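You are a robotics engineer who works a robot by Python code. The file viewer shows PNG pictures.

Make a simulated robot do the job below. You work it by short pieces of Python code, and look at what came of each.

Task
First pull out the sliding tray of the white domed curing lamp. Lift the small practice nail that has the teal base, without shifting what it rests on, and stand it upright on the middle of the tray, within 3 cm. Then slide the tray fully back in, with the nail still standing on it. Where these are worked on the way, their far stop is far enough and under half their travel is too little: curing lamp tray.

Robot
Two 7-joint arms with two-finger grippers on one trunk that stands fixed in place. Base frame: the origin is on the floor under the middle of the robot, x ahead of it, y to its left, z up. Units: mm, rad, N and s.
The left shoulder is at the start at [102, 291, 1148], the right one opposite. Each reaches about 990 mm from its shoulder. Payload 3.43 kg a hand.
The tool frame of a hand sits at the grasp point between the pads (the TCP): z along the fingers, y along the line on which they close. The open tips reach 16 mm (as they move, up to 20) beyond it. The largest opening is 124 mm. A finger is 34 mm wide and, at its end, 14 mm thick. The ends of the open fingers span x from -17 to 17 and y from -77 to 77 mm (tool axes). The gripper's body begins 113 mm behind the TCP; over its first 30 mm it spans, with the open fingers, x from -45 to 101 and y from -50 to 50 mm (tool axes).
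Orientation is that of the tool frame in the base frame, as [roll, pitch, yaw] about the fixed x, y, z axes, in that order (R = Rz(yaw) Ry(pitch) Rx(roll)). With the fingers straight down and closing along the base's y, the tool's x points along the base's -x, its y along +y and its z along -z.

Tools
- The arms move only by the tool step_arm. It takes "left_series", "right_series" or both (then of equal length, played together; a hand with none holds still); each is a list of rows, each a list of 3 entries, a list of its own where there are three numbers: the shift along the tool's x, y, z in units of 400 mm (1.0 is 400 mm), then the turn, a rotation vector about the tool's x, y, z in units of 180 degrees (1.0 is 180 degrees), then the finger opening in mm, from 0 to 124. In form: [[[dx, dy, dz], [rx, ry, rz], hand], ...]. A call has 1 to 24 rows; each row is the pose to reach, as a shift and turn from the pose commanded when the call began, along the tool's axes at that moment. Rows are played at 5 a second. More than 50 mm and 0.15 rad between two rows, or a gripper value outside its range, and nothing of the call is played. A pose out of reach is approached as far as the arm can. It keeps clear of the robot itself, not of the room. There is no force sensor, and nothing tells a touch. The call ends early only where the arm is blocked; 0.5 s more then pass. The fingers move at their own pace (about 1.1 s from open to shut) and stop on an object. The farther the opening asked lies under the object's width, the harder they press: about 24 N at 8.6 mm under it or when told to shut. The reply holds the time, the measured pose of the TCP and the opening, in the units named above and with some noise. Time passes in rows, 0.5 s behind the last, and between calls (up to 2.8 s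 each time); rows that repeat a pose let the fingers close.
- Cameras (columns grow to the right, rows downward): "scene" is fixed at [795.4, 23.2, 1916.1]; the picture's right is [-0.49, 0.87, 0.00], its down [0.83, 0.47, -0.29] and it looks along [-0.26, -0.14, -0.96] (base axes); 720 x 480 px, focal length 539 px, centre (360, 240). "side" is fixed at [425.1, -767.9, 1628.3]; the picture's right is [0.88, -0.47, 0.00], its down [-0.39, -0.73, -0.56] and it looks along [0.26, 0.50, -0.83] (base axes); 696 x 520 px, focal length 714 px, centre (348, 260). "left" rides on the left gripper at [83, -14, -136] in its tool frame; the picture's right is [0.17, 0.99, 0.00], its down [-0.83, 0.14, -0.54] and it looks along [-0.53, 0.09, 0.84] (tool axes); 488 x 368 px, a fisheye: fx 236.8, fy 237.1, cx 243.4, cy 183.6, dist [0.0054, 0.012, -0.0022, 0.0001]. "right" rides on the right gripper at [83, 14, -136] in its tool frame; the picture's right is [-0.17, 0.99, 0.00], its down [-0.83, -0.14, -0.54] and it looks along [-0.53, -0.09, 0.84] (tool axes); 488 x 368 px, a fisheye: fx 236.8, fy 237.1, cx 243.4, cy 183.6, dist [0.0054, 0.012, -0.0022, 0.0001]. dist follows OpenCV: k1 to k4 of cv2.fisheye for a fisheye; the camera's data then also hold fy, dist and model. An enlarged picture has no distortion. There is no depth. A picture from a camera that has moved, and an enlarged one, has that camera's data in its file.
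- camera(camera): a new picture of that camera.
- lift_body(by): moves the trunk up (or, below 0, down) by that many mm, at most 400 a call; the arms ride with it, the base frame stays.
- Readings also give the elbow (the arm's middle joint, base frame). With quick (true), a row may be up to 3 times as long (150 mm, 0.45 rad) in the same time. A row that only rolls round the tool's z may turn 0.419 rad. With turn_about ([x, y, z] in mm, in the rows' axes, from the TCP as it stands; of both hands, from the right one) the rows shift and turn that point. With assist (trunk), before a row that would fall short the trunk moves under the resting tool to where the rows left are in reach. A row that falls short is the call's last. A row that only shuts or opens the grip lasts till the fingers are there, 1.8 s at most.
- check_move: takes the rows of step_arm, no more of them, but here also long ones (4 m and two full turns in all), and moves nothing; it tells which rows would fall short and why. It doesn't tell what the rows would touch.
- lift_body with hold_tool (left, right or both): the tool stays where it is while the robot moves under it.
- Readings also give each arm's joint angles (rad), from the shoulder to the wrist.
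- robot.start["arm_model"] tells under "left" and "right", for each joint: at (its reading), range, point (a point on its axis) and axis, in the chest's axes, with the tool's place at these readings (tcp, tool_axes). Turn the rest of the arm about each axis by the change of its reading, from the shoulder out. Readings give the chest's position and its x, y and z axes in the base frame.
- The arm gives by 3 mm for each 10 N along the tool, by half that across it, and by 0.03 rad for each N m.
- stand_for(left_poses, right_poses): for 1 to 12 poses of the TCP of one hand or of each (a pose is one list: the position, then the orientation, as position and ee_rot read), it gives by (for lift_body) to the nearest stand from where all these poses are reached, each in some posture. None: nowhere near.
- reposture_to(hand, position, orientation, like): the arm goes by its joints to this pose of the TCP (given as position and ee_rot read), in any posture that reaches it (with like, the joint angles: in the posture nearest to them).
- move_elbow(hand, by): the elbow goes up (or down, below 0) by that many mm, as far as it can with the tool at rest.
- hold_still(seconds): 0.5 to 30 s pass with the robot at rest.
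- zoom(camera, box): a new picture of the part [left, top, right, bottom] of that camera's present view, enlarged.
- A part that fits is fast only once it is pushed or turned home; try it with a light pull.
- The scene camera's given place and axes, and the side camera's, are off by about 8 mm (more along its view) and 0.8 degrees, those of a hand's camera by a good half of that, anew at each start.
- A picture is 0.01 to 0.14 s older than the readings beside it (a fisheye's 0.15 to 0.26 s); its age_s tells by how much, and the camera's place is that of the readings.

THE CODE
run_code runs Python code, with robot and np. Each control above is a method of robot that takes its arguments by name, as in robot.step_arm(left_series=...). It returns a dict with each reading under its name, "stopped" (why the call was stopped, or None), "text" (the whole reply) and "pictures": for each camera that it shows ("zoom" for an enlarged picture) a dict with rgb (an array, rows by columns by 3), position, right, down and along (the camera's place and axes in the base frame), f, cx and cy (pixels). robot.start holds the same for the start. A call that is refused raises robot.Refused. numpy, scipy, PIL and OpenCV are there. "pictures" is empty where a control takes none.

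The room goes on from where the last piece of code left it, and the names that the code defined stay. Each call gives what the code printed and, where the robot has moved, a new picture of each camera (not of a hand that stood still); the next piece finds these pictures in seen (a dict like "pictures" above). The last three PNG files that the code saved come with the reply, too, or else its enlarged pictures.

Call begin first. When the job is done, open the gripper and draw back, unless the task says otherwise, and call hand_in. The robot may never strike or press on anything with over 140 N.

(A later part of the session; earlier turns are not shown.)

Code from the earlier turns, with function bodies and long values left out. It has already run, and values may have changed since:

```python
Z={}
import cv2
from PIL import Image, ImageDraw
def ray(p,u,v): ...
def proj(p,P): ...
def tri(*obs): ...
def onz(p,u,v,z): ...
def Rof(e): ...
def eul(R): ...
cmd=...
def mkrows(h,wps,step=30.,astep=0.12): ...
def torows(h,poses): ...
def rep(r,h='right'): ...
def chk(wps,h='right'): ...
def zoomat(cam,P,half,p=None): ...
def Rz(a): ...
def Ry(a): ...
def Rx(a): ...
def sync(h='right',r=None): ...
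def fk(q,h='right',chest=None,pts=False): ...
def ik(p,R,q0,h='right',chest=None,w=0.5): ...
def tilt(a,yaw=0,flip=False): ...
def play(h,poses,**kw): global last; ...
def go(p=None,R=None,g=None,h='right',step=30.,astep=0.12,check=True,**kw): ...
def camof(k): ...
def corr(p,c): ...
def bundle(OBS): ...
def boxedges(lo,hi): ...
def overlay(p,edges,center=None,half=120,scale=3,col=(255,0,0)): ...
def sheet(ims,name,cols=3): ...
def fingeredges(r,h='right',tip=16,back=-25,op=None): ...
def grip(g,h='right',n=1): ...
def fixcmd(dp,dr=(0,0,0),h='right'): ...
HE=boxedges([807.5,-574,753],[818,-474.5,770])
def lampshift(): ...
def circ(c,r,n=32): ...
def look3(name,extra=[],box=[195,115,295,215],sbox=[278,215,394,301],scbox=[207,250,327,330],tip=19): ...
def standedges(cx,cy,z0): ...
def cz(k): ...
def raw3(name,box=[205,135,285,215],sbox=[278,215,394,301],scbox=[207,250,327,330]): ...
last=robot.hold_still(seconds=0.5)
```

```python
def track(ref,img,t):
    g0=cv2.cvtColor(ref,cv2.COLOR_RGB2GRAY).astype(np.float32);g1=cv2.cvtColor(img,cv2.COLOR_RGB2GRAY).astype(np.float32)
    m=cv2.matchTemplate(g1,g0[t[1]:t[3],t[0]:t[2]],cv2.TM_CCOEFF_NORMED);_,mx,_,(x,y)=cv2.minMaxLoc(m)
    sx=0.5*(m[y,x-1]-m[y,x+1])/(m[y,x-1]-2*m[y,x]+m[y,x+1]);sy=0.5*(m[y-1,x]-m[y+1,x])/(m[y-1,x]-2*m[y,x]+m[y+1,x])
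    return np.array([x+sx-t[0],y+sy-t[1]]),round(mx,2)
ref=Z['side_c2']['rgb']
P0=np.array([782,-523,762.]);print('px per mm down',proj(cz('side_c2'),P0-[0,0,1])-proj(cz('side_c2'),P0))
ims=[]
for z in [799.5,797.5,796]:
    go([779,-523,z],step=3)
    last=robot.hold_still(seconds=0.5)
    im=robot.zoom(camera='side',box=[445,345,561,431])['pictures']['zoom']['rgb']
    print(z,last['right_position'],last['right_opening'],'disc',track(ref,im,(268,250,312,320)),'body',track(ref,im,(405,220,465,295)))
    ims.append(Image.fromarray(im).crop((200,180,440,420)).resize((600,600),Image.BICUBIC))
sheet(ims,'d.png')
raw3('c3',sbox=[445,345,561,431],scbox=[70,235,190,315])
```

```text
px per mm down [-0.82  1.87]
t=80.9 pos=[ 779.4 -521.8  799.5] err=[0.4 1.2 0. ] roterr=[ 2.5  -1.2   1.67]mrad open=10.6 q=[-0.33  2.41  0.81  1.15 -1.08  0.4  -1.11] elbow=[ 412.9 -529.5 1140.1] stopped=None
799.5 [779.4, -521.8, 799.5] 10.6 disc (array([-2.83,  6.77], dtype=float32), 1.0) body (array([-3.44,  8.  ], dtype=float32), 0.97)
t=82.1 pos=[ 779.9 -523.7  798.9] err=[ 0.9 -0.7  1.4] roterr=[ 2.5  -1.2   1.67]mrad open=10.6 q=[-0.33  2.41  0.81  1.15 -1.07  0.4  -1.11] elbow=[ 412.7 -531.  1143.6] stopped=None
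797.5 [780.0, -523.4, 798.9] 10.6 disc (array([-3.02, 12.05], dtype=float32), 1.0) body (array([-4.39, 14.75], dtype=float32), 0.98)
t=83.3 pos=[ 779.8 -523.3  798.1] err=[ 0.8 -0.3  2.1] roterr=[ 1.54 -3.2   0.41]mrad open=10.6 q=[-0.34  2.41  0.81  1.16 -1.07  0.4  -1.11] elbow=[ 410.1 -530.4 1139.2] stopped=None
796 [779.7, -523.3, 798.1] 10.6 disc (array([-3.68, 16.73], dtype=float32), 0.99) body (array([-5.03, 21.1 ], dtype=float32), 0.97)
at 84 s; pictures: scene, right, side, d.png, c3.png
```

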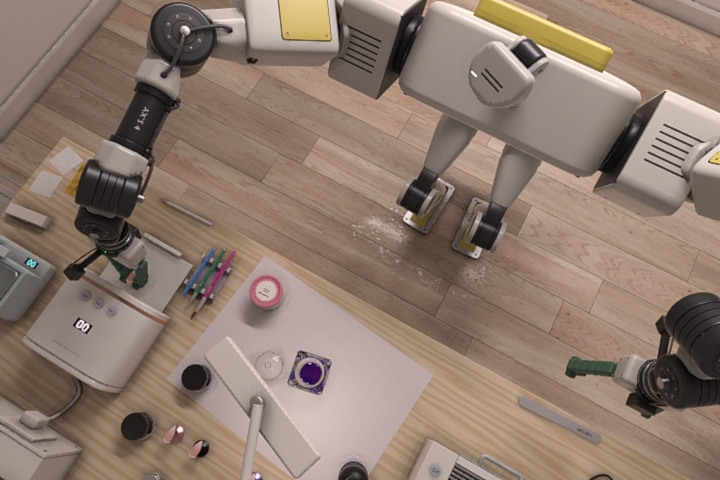

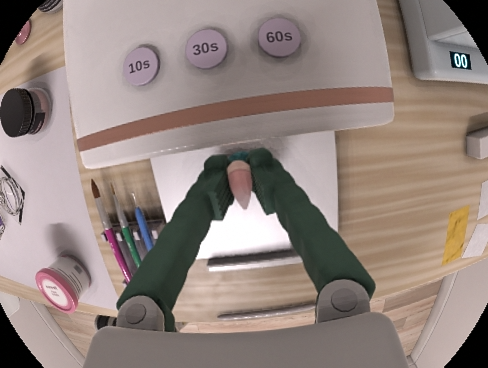

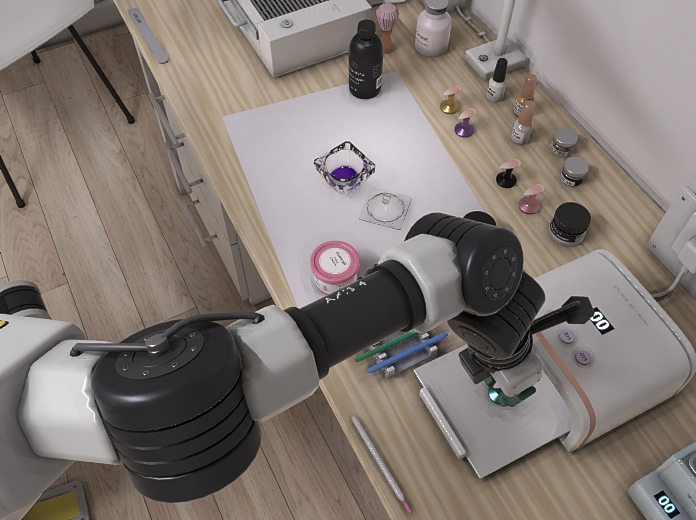

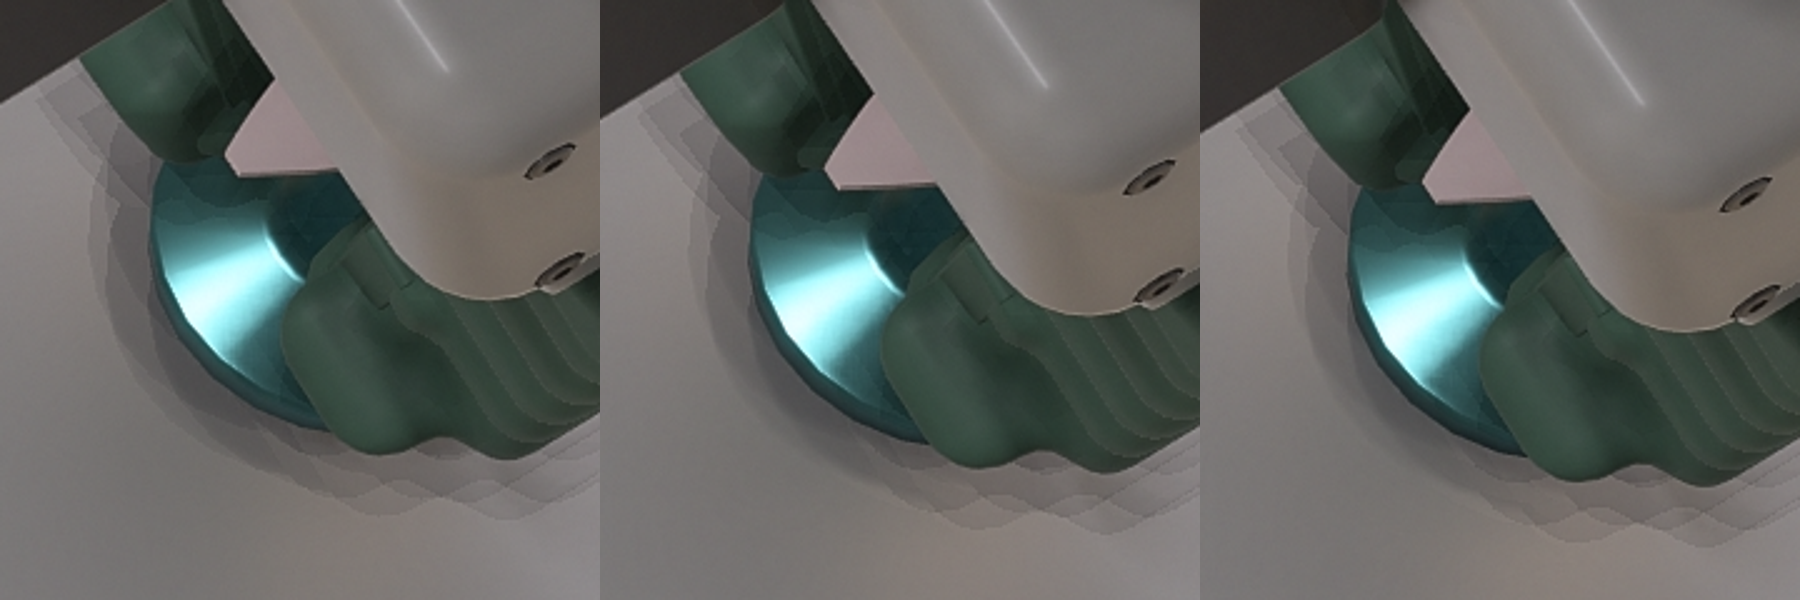

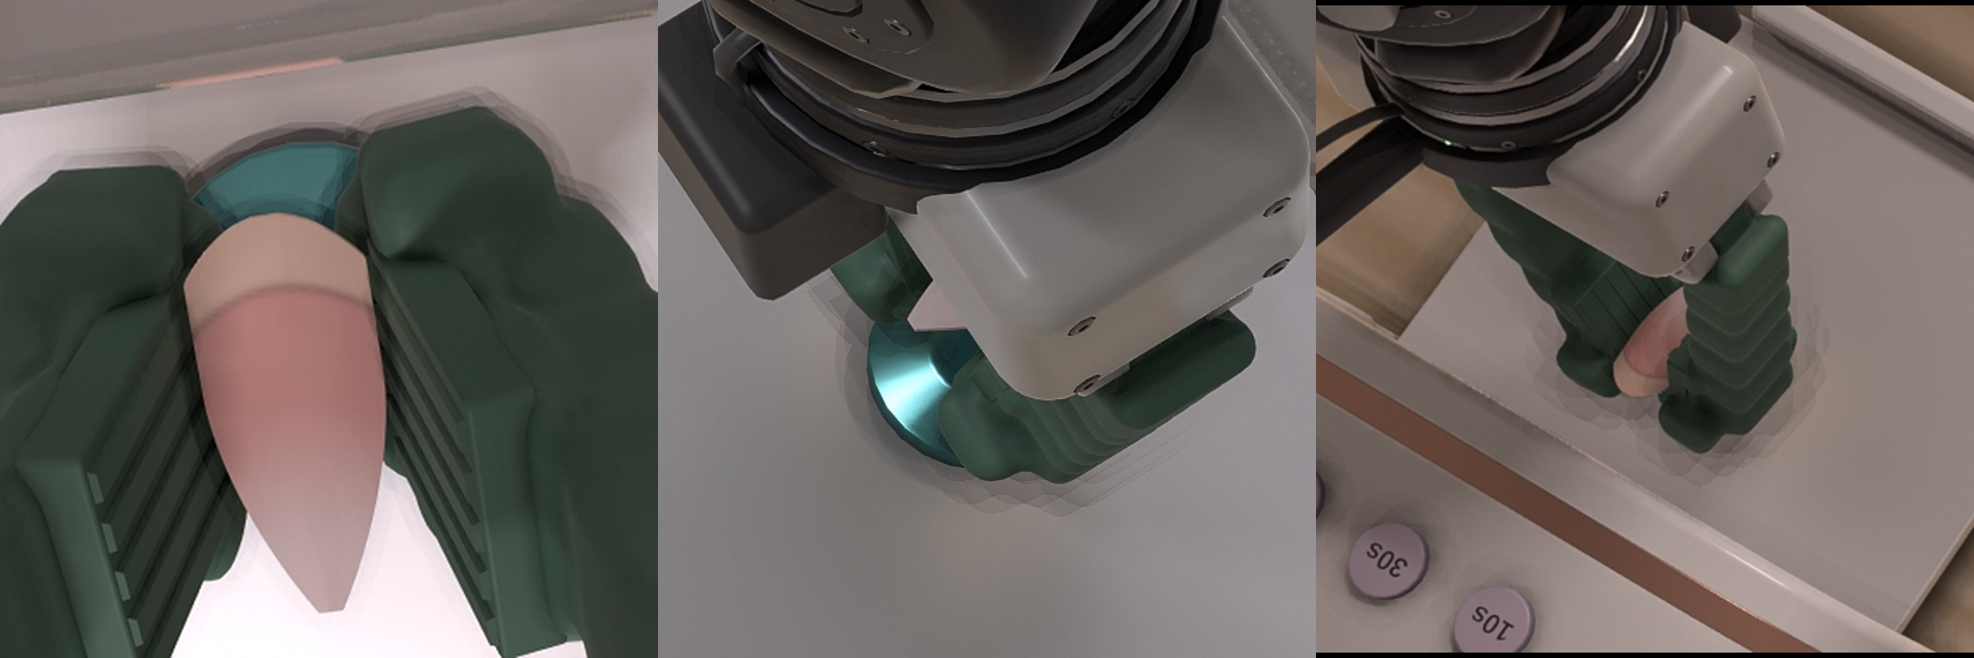

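```python
prev=np.array([-3.68,16.73]);ims=[]
for z in [794.5,793]:
    go([779,-523,z],step=3)
    last=robot.hold_still(seconds=0.5)
    im=robot.zoom(camera='side',box=[445,345,561,431])['pictures']['zoom']['rgb']
    dsc=track(ref,im,(268,250,312,320))
    print(z,last['right_position'],last['right_opening'],'disc',dsc,'body',track(ref,im,(405,220,465,295)))
    ims.append(Image.fromarray(im).crop((200,180,440,420)).resize((600,600),Image.BICUBIC))
    if np.linalg.norm(dsc[0]-prev)<1.0: break
    prev=dsc[0]
sheet(ims,'d.png')
raw3('c4',sbox=[445,345,561,431],scbox=[70,235,190,315])
print(track(Z['right_c1']['rgb'],Z['right_c4']['rgb'],(150,170,270,300)))
```

```text
t=84.1 pos=[ 779.6 -523.3  798.1] err=[ 0.6 -0.3  3.6] roterr=[ 1.54 -2.2   2.41]mrad open=10.6 q=[-0.34  2.41  0.81  1.16 -1.07  0.4  -1.11] elbow=[ 410.1 -530.4 1139.2] stopped=None
794.5 [779.6, -523.2, 798.1] 10.6 disc (array([-4.08, 17.2 ], dtype=float32), 1.0) body (array([-5.89, 21.2 ], dtype=float32), 0.97)
(array([-0.  ,  0.02], dtype=float32), 0.99)
at 85 s; pictures: scene, side, d.png, c4.png
```

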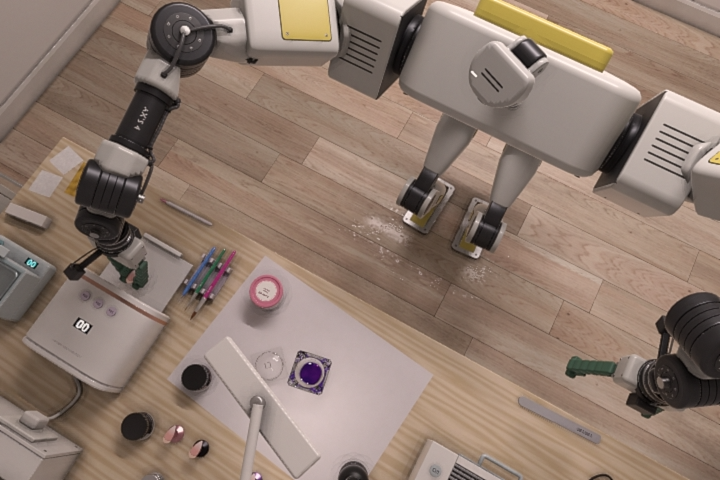

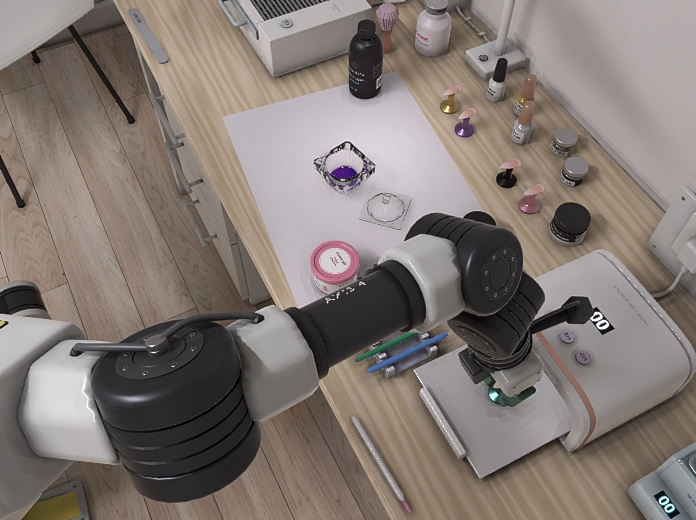

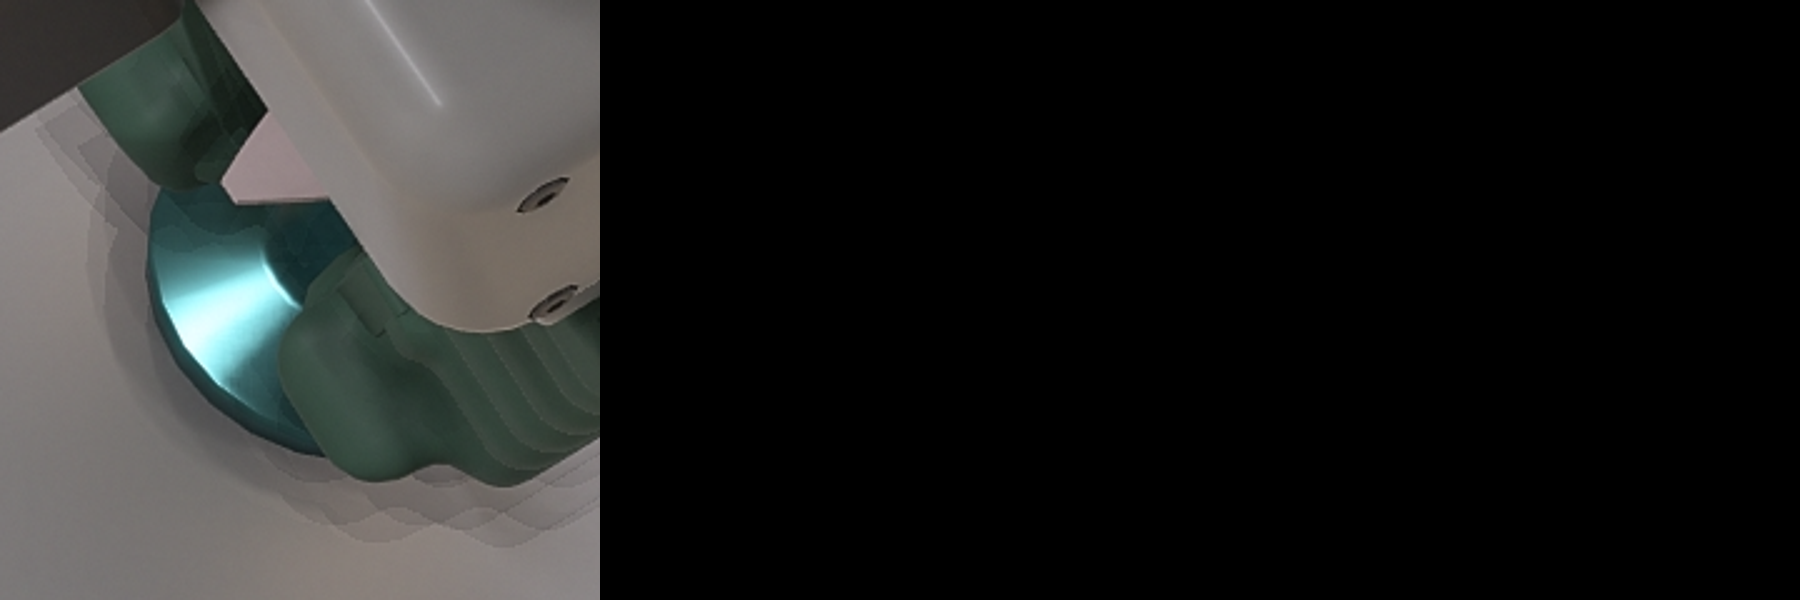

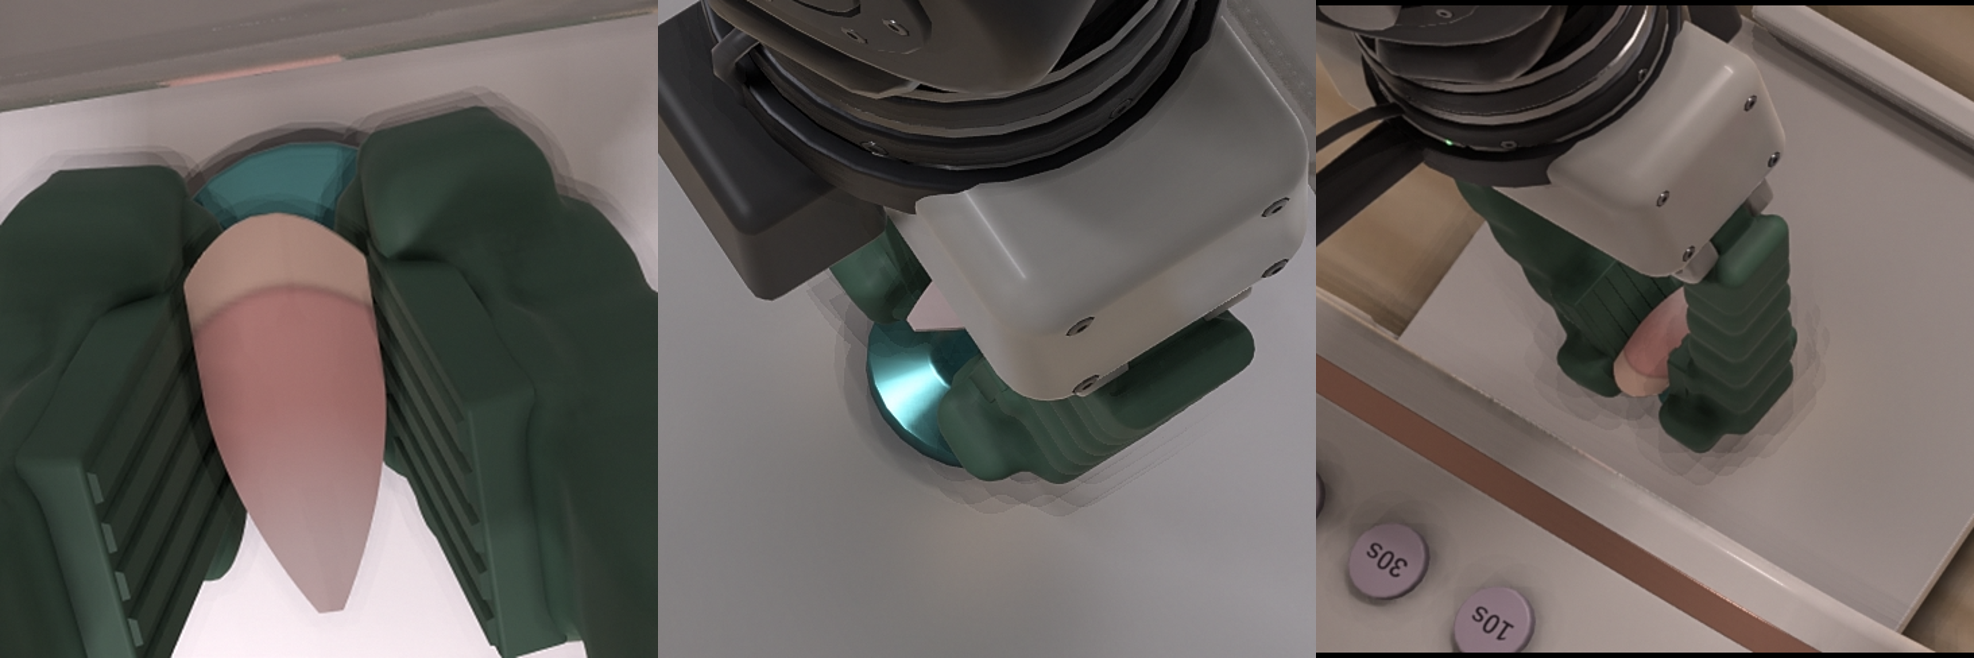

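```python
go([779.3,-523.3,796.5],step=3)
for g in [9,12.5,16,22,32,44]: grip(g)
last=robot.hold_still(seconds=0.5);rep(last)
raw3('c5',box=[195,125,295,225],sbox=[445,345,561,431],scbox=[70,235,190,315])
```

```text
t=84.9 pos=[ 779.5 -523.2  798.1] err=[0.2 0.1 1.6] roterr=[ 1.54 -2.2   2.41]mrad open=10.6 q=[-0.33  2.41  0.81  1.16 -1.07  0.4  -1.11] elbow=[ 410.1 -530.4 1139.2] stopped=None
t=85.8 pos=[ 780.6 -524.1  796.6] err=[ 1.3 -0.8  0.1] roterr=[ 0.57 -2.2   2.15]mrad open=10.0 q=[-0.33  2.41  0.8   1.16 -1.07  0.4  -1.11] elbow=[ 410.1 -530.4 1139.2] stopped=None
t=86.4 pos=[ 780.8 -524.1  796.6] err=[ 1.5 -0.8  0.1] roterr=[ 0.57 -2.2   2.15]mrad open=12.1 q=[-0.33  2.41  0.8   1.16 -1.07  0.4  -1.11] elbow=[ 410.1 -530.4 1139.2] stopped=None
t=87.0 pos=[ 780.8 -524.1  796.6] err=[ 1.5 -0.8  0.1] roterr=[ 0.57 -2.2   2.15]mrad open=15.4 q=[-0.34  2.41  0.8   1.16 -1.07  0.4  -1.11] elbow=[ 410.1 -530.4 1139.2] stopped=None
t=87.8 pos=[ 780.8 -524.1  796.6] err=[ 1.5 -0.8  0.1] roterr=[ 0.57 -2.2   2.15]mrad open=21.6 q=[-0.34  2.41  0.8   1.16 -1.07  0.4  -1.11] elbow=[ 410.1 -530.4 1139.2] stopped=None
t=88.4 pos=[ 780.8 -524.1  796.6] err=[ 1.5 -0.8  0.1] roterr=[ 0.57 -2.2   2.15]mrad open=31.3 q=[-0.34  2.41  0.8   1.16 -1.07  0.4  -1.11] elbow=[ 410.1 -530.4 1139.2] stopped=None
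t=89.0 pos=[ 780.8 -524.1  796.6] err=[ 1.5 -0.8  0.1] roterr=[ 0.57 -2.2   2.15]mrad open=44.0 q=[-0.34  2.41  0.8   1.16 -1.07  0.4  -1.11] elbow=[ 410.1 -530.4 1139.2] stopped=None
t=89.5 pos=[ 780.8 -524.1  796.6] err=[ 1.5 -0.8  0.1] roterr=[ 0.57 -2.2   2.15]mrad open=44.0 q=[-0.34  2.41  0.8   1.16 -1.07  0.4  -1.11] elbow=[ 410.1 -530.4 1139.2] stopped=None
at 90 s; pictures: scene, right, side, c5.png
```

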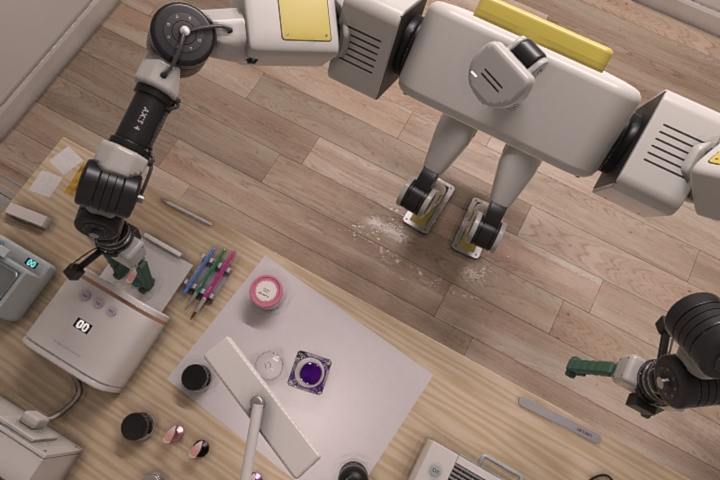

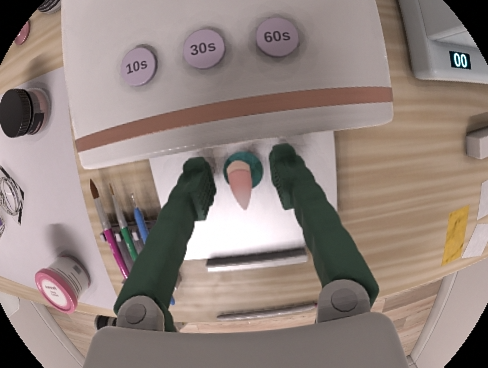

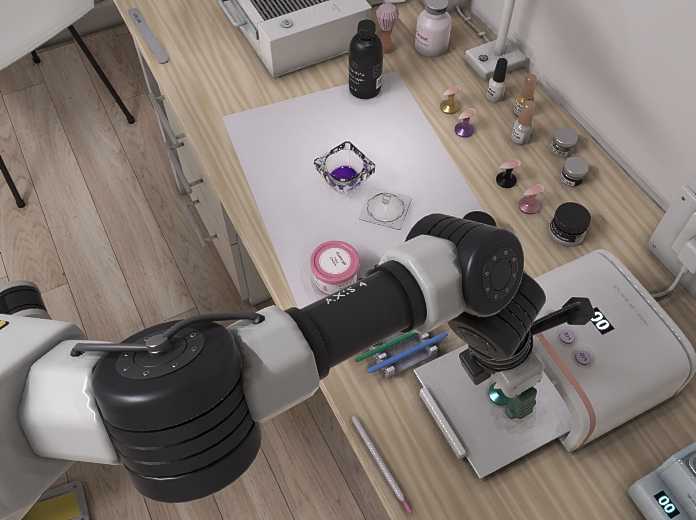

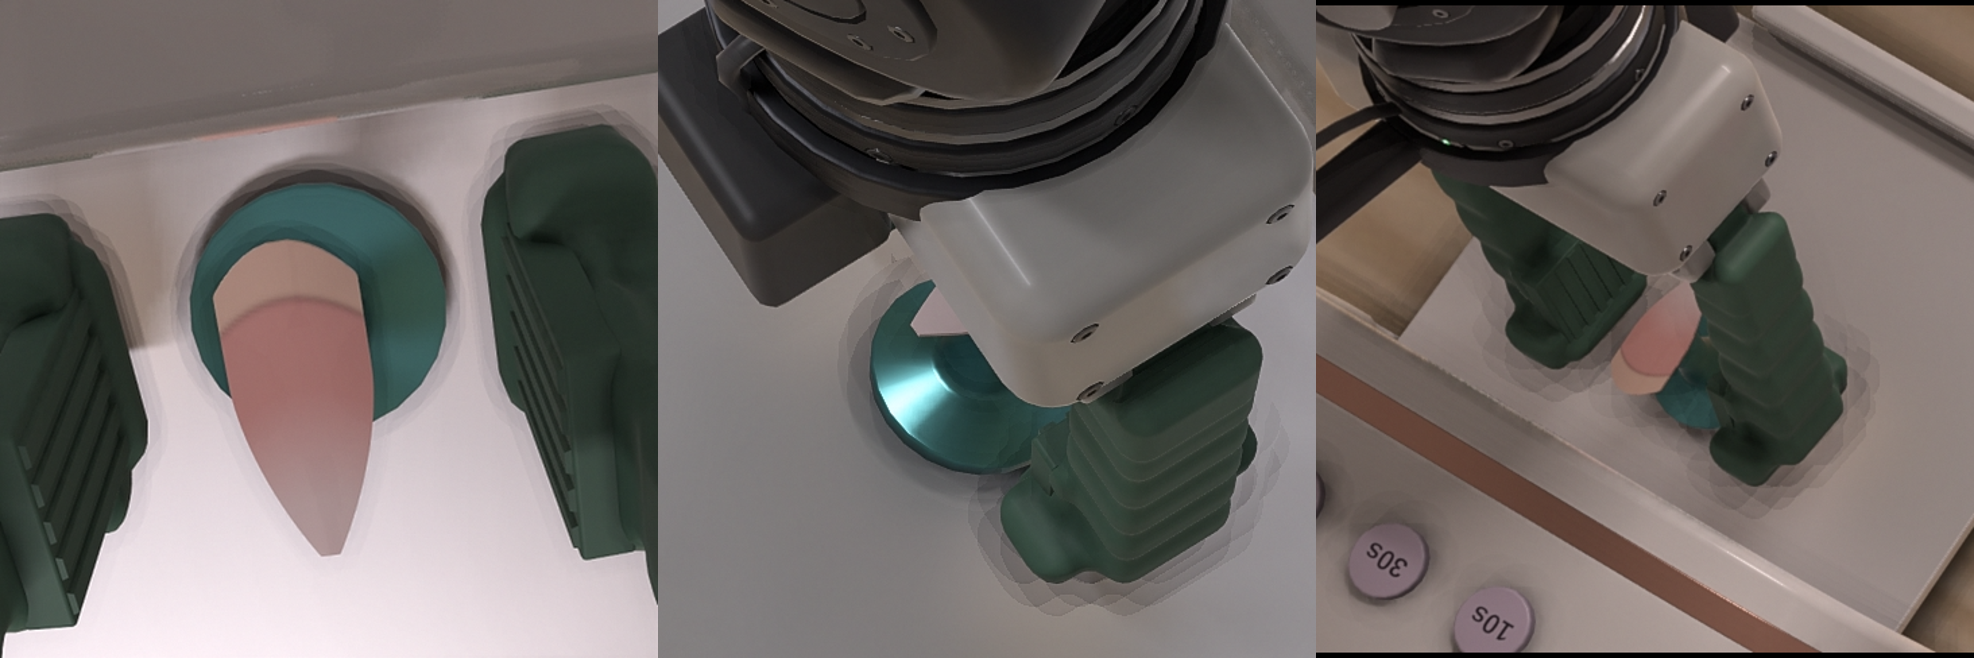

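```python
go([768,-523.5,840],step=10)
go([720,-523.5,885],tilt(25)@Rz(180),step=25)
go([690,-523.5,885],tilt(28)@Rz(-90),g=124,astep=0.14)
go([670,-523.5,885],tilt(30),astep=0.14)
go([660,-523,820],tilt(30),step=20)
last=robot.hold_still(seconds=0.5);rep(last)
Z['t2']=zoomat('right',[790,-523,770],105)
Z['side_t2']=robot.zoom(camera='side',box=[400,300,600,490])['pictures']['zoom']
Z['scene_t2']=robot.zoom(camera='scene',box=[60,215,225,325])['pictures']['zoom']
```

```text
t=90.9 pos=[ 766.4 -523.1  839.8] err=[-1.6  0.4 -0.2] roterr=[ 0.57 -2.2   2.15]mrad open=44.0 q=[-0.26  2.4   0.82  1.18 -1.16  0.41 -1.14] elbow=[ 397.  -534.1 1159.5] stopped=None
t=91.9 pos=[ 719.7 -522.2  886.7] err=[-0.3  1.3  1.7] roterr=[-1.44 -0.67 -2.67]mrad open=44.0 q=[-0.04  2.15  0.86  1.57 -1.16  0.19 -1.01] elbow=[ 314.  -597.4 1163.5] stopped=None
t=94.7 pos=[ 689.6 -523.9  884.5] err=[-0.4 -0.4 -0.5] roterr=[ 1.01  3.1  -4.2 ]mrad open=123.7 q=[-0.09  2.    1.04  1.72 -1.26  0.06  0.57] elbow=[ 288.3 -625.1 1131.8] stopped=None
t=97.6 pos=[ 670.9 -524.   885.2] err=[ 0.9 -0.5  0.2] roterr=[ 0.51 -0.4   0.89]mrad open=123.7 q=[-0.07  1.93  1.06  1.82 -1.28  0.01  2.16] elbow=[ 261.5 -643.4 1117.4] stopped=None
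t=98.8 pos=[ 660.6 -522.   819.3] err=[ 0.6  1.  -0.7] roterr=[-0.51  1.6  -3.89]mrad open=123.7 q=[-0.15  1.87  0.99  1.9  -1.16 -0.09  2.17] elbow=[ 255.5 -651.5 1090.7] stopped=None
t=99.3 pos=[ 660.6 -521.9  819.7] err=[ 0.6  1.1 -0.3] roterr=[-0.35  0.6  -1.8 ]mrad open=123.7 q=[-0.15  1.87  0.99  1.9  -1.16 -0.09  2.17] elbow=[ 255.5 -651.5 1090.7] stopped=None
at 99 s; pictures: scene, right, side, 312_zoom.png, 313_zoom.png, 314_zoom.png
```

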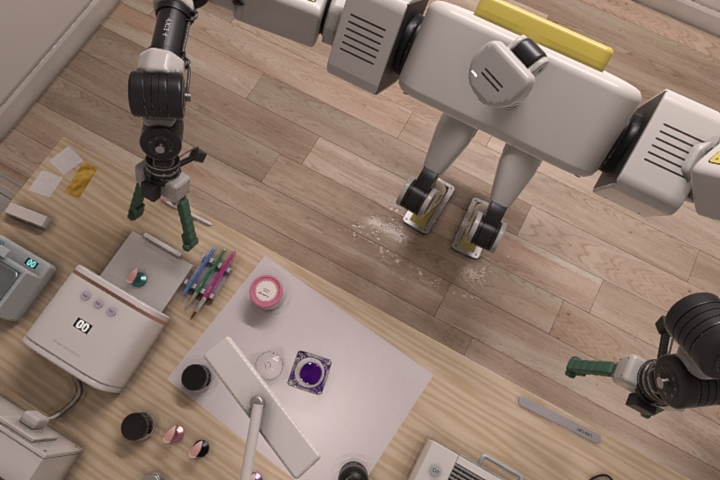

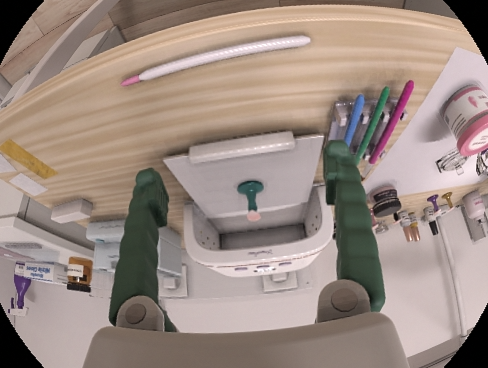

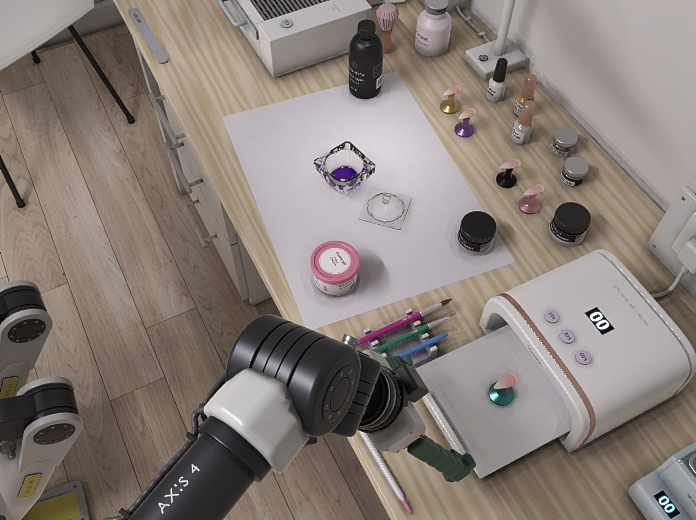

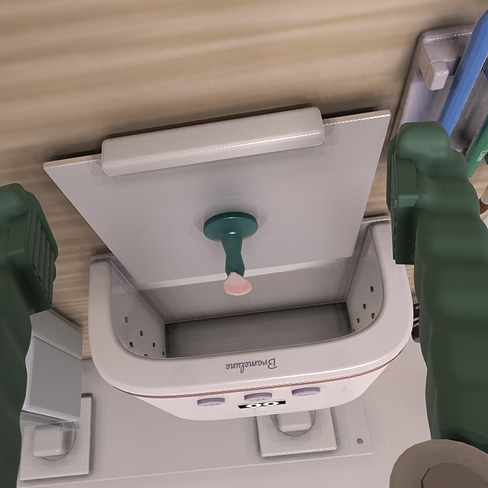

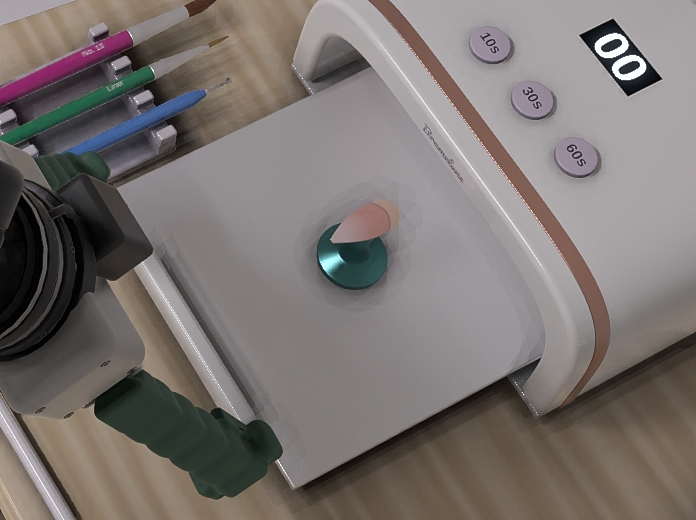

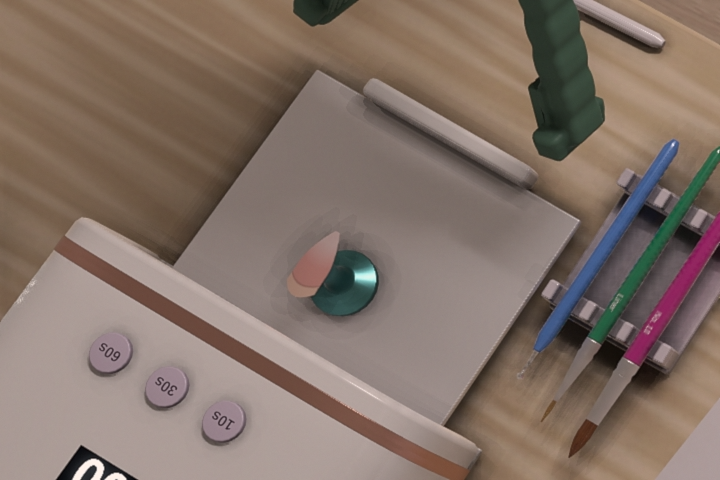

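```python
C=np.array([onz(cz('t2'),u,v,756.2) for u,v in [(44,164),(390,113),(352,256),(139,289)]]);print(C,C.mean(0))
print('stand',tri((cz('side_t2'),352,256),(cz('scene_t2'),344,283)),onz(cz('t2'),231,226,759))
print('tray',tri((cz('side_t2'),294,487),(cz('scene_t2'),319,70)),onz(cz('scene_t2'),579,221,756.2))
lampshift()
RN=tilt(30)
go([668,-523,795],RN,step=10)
go([682,-523,777],RN,step=6)
last=robot.hold_still(seconds=0.5);rep(last)
look3('e1',[(a+[-121.3,1.6,0],b+[-121.3,1.6,0]) for a,b in HE],box=[125,90,365,270],sbox=[400,380,516,466],scbox=[100,200,220,280],tip=17.5)
```

```text
[[ 695.67 -603.05  756.2 ]
 [ 698.38 -438.56  756.2 ]
 [ 866.64 -439.57  756.2 ]
 [ 877.59 -609.47  756.2 ]] [ 784.57 -522.66  756.2 ]
stand (array([ 781.57, -523.44,  759.63]), array([0.04, 0.04])) [ 783.25 -522.62  759.  ]
tray (array([ 696.07, -603.55,  756.58]), array([0.29, 0.29])) [ 697.22 -440.3   756.2 ]
   lamp shift [(0.98, array([-5.99,  0.66])), (0.98, array([-5.9 ,  0.87]))]
t=100.3 pos=[ 667.4 -522.1  794.7] err=[-0.6  0.9 -0.3] roterr=[ 0.52  1.6  -2.3 ]mrad open=123.7 q=[-0.2   1.88  0.96  1.88 -1.08 -0.11  2.15] elbow=[ 258.5 -648.8 1084.2] stopped=None
t=101.4 pos=[ 682.5 -521.5  776.6] err=[ 0.5  1.5 -0.4] roterr=[ 0.52  1.6  -2.3 ]mrad open=123.7 q=[-0.25  1.92  0.94  1.84 -1.02 -0.12  2.15] elbow=[ 273.2 -645.8 1086.6] stopped=None
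t=101.9 pos=[ 682.1 -521.6  776.8] err=[ 0.1  1.4 -0.2] roterr=[-0.51  1.6  -1.89]mrad open=123.7 q=[-0.25  1.91  0.95  1.84 -1.02 -0.12  2.14] elbow=[ 273.2 -645.8 1086.6] stopped=None
at 102 s; pictures: scene, right, side, e1.png
```

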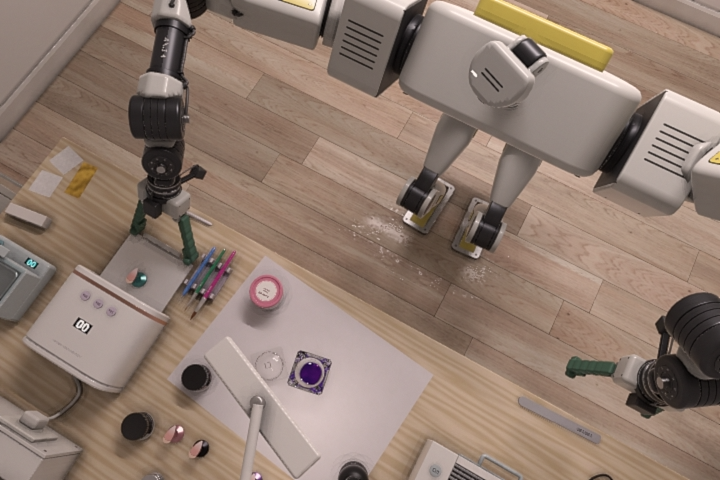

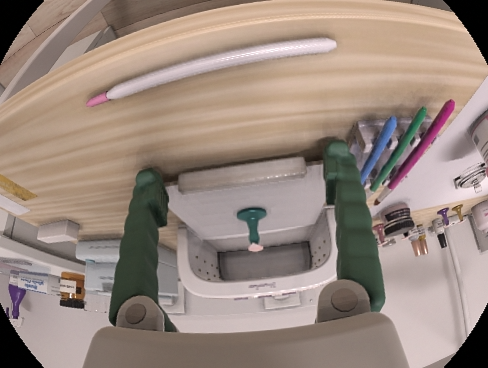

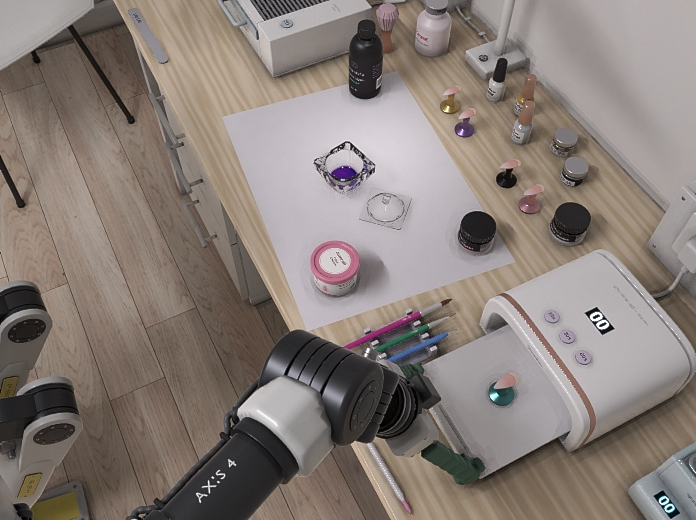

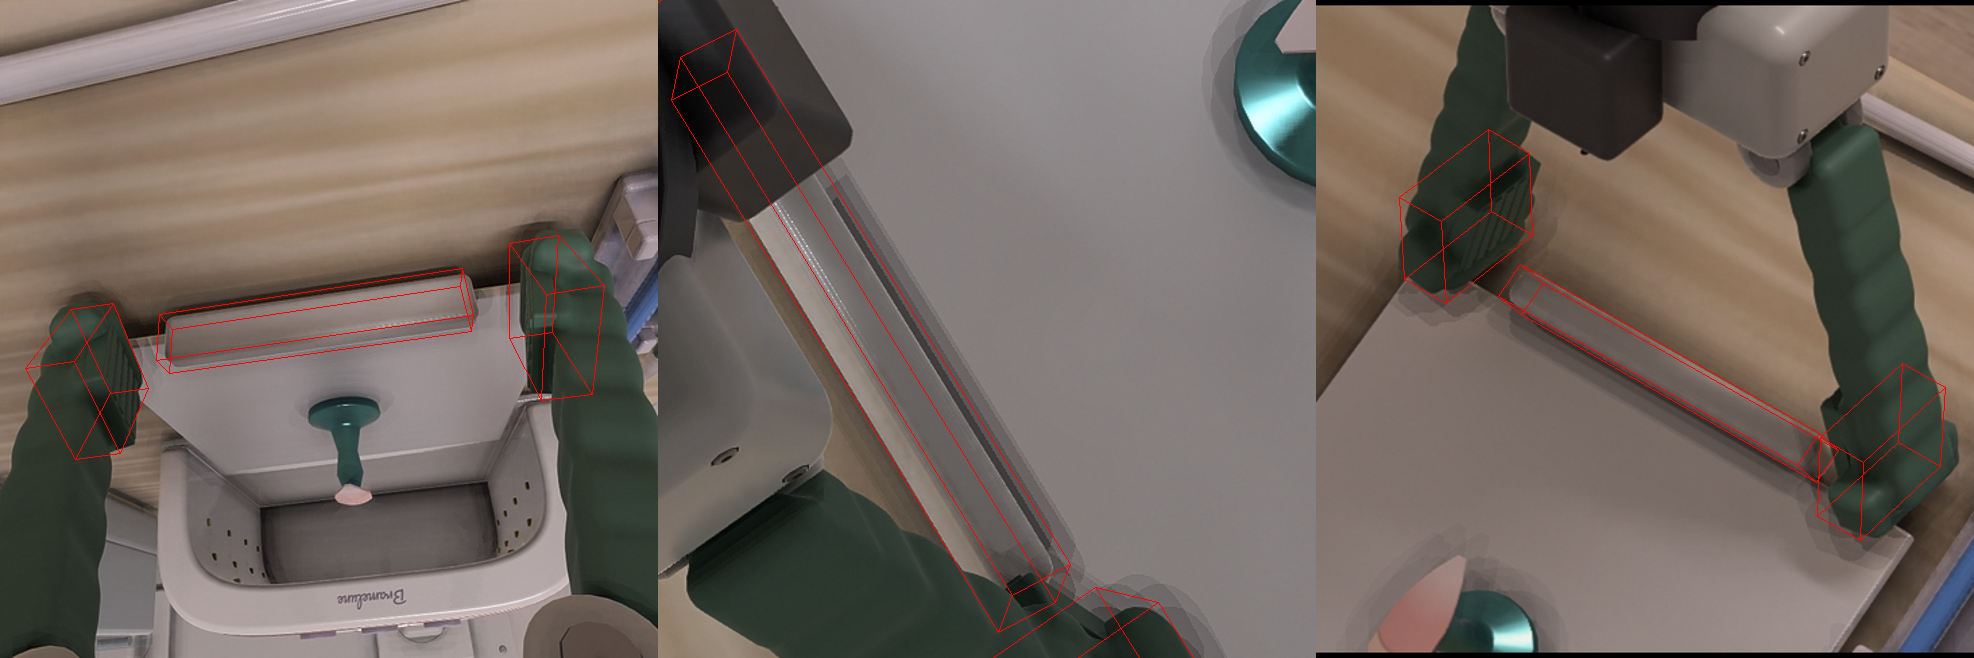

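```python
for g in [110,103,99,92]: grip(g)
lampshift()
x0=682
ps=[(np.array([x0+d,-523-0.007*d,777.]),RN,92.) for d in [1,3,6]+list(range(10,51,4))]
play('right',ps);lampshift()
ps=[(np.array([x0+d,-523-0.007*d,777.]),RN,92.) for d in [52]+list(range(55,104,4))+[105]]
play('right',ps);lampshift()
raw3('e2',box=[150,120,350,300],sbox=[460,300,620,460],scbox=[60,230,190,330])
```

```text
t=102.5 pos=[ 682.1 -521.6  776.9] err=[ 0.1  1.4 -0.1] roterr=[-0.51  1.6  -1.89]mrad open=109.6 q=[-0.25  1.91  0.95  1.84 -1.02 -0.12  2.14] elbow=[ 271.2 -646.1 1086.4] stopped=None
t=103.1 pos=[ 682.1 -521.6  776.9] err=[ 0.1  1.4 -0.1] roterr=[-0.51  1.6  -1.89]mrad open=102.6 q=[-0.25  1.91  0.95  1.84 -1.02 -0.12  2.14] elbow=[ 271.2 -646.1 1086.4] stopped=None
t=103.6 pos=[ 682.1 -522.   777. ] err=[0.1 1.  0. ] roterr=[-0.51  1.6  -1.89]mrad open=99.7 q=[-0.25  1.91  0.95  1.84 -1.02 -0.12  2.14] elbow=[ 271.2 -646.1 1086.4] stopped=None
t=104.2 pos=[ 682.1 -522.   777. ] err=[0.1 1.  0. ] roterr=[-0.51  1.6  -1.89]mrad open=99.7 q=[-0.25  1.91  0.94  1.84 -1.02 -0.12  2.14] elbow=[ 271.2 -646.1 1086.4] stopped=None
   lamp shift [(0.98, array([-6.15,  0.94])), (0.99, array([-5.9 ,  0.87]))]
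t=107.3 pos=[ 733.1 -523.7  776.6] err=[ 1.1  -0.35 -0.4 ] roterr=[-0.51  1.6  -0.89]mrad open=99.7 q=[-0.34  2.03  0.98  1.66 -0.96 -0.06  2.11] elbow=[ 317.5 -624.9 1092.5] stopped=None
   lamp shift [(0.99, array([-6.41,  0.74])), (0.98, array([-6.43,  0.87]))]
t=110.5 pos=[ 787.6 -522.3  776.6] err=[ 0.6   1.44 -0.4 ] roterr=[-0.51  1.6  -1.89]mrad open=99.7 q=[-0.4   2.17  0.97  1.45 -0.9   0.03  2.08] elbow=[ 357.  -591.1 1100.2] stopped=None
   lamp shift [(0.99, array([-6.57,  1.02])), (0.99, array([-6.61,  0.97]))]
at 111 s; pictures: scene, right, side, e2.png
```

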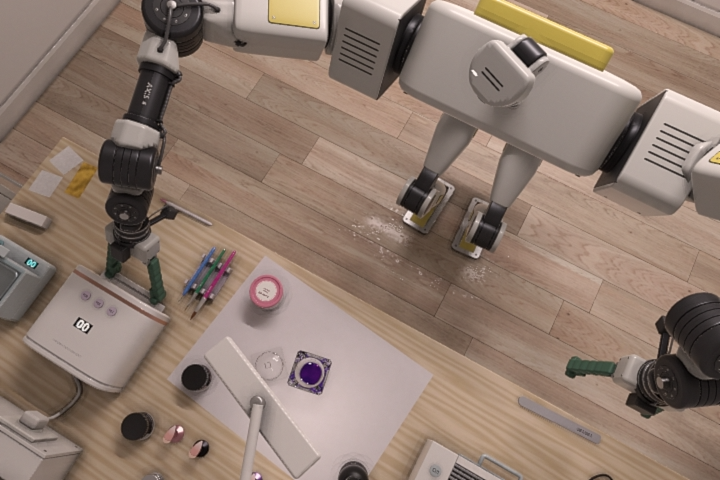

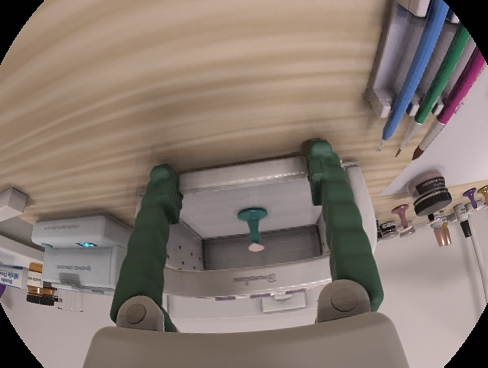

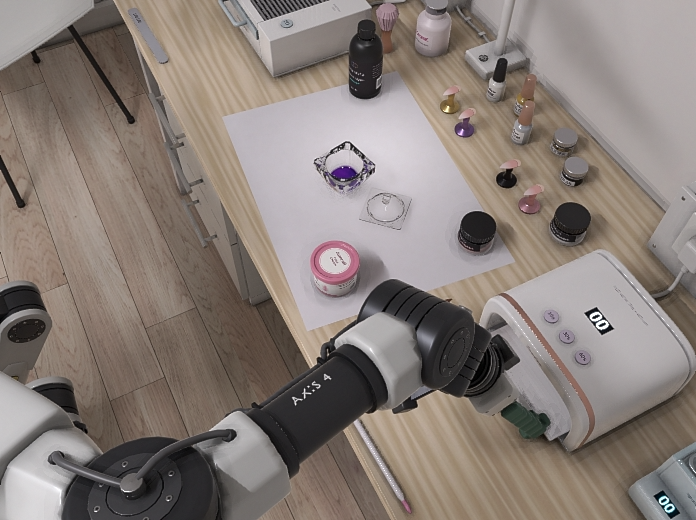

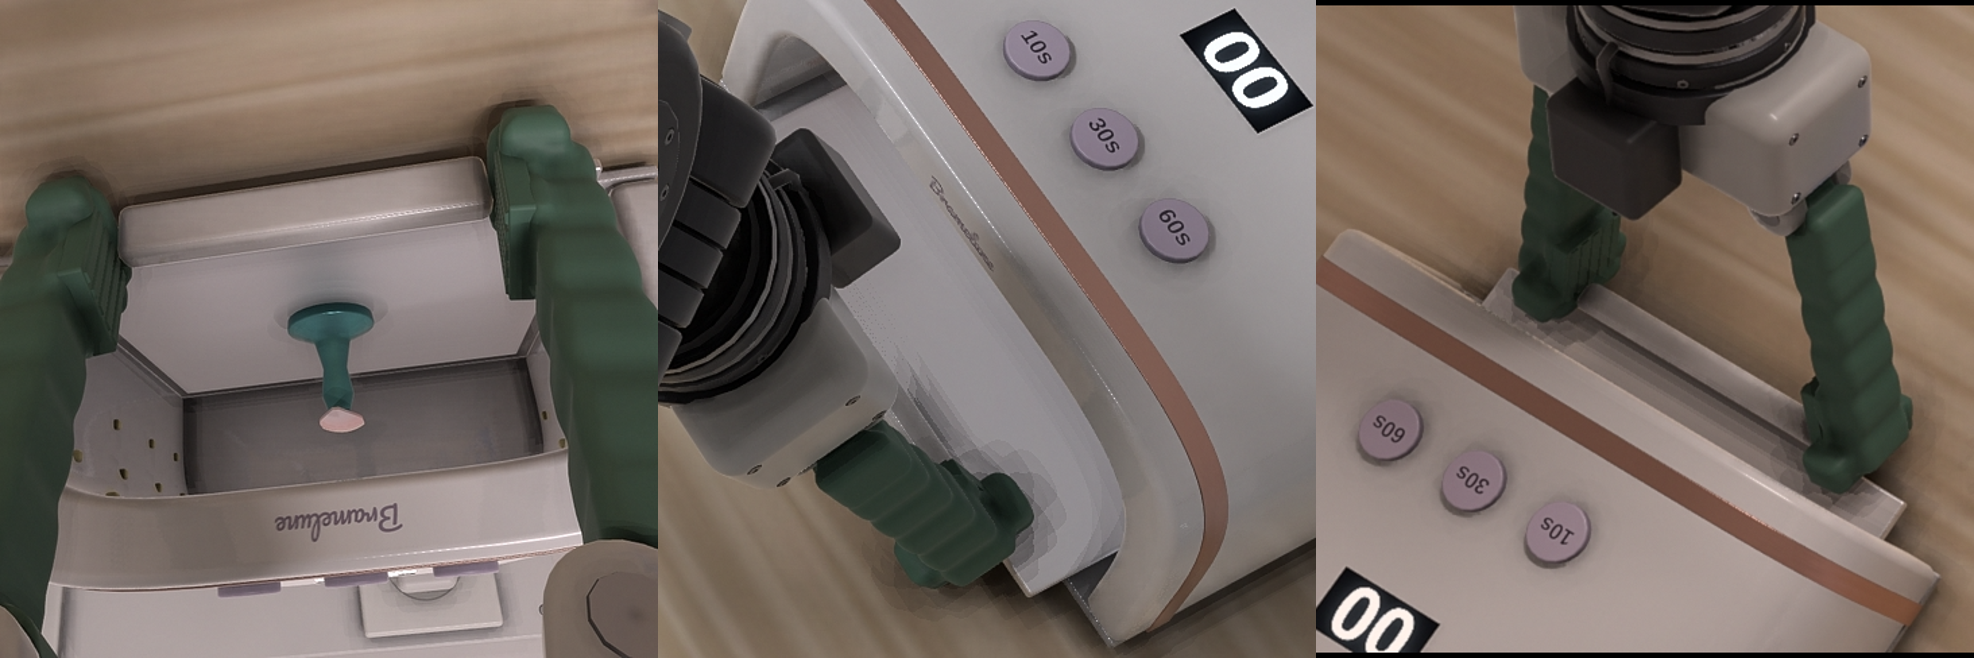

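```python
for d in [109,112,115,117.5,120,122.5]:
    go([x0+d,-523-0.007*d,777],step=2)
    s=lampshift()
    if s[0]>-4.8: break
print(d)
raw3('e3',box=[150,120,350,300],sbox=[460,300,620,460],scbox=[60,230,190,330])
```

```text
t=111.5 pos=[ 789.9 -523.2  776.7] err=[-1.1   0.56 -0.3 ] roterr=[-0.51  1.6  -1.89]mrad open=99.7 q=[-0.41  2.19  0.97  1.43 -0.9   0.04  2.07] elbow=[ 365.2 -591.3 1102.8] stopped=None
   lamp shift [(0.99, array([-6.57,  1.02])), (0.99, array([-6.61,  0.97]))]
t=112.1 pos=[ 793.7 -523.7  776.3] err=[-0.3   0.08 -0.7 ] roterr=[-0.51  1.6  -1.89]mrad open=99.7 q=[-0.41  2.19  0.97  1.42 -0.9   0.04  2.07] elbow=[ 365.6 -588.1 1104.2] stopped=None
   lamp shift [(0.99, array([-6.83,  0.82])), (0.98, array([-6.61,  0.97]))]
t=112.8 pos=[ 796.6 -523.1  776.7] err=[-0.4  0.7 -0.3] roterr=[-0.51  1.6  -1.89]mrad open=99.7 q=[-0.41  2.2   0.97  1.41 -0.89  0.04  2.07] elbow=[ 372.6 -588.9 1102.5] stopped=None
   lamp shift [(0.99, array([-6.83,  0.82])), (0.98, array([-6.61,  0.97]))]
t=113.8 pos=[ 797.9 -522.9  775.8] err=[-1.6   0.92 -1.2 ] roterr=[-0.51  1.6  -1.89]mrad open=99.7 q=[-0.42  2.2   0.97  1.4  -0.89  0.05  2.07] elbow=[ 369.7 -585.  1104.2] stopped=None
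   lamp shift [(0.99, array([-4.78,  1.19])), (0.98, array([-4.69,  1.06]))]
117.5
at 114 s; pictures: scene, right, side, e3.png
```

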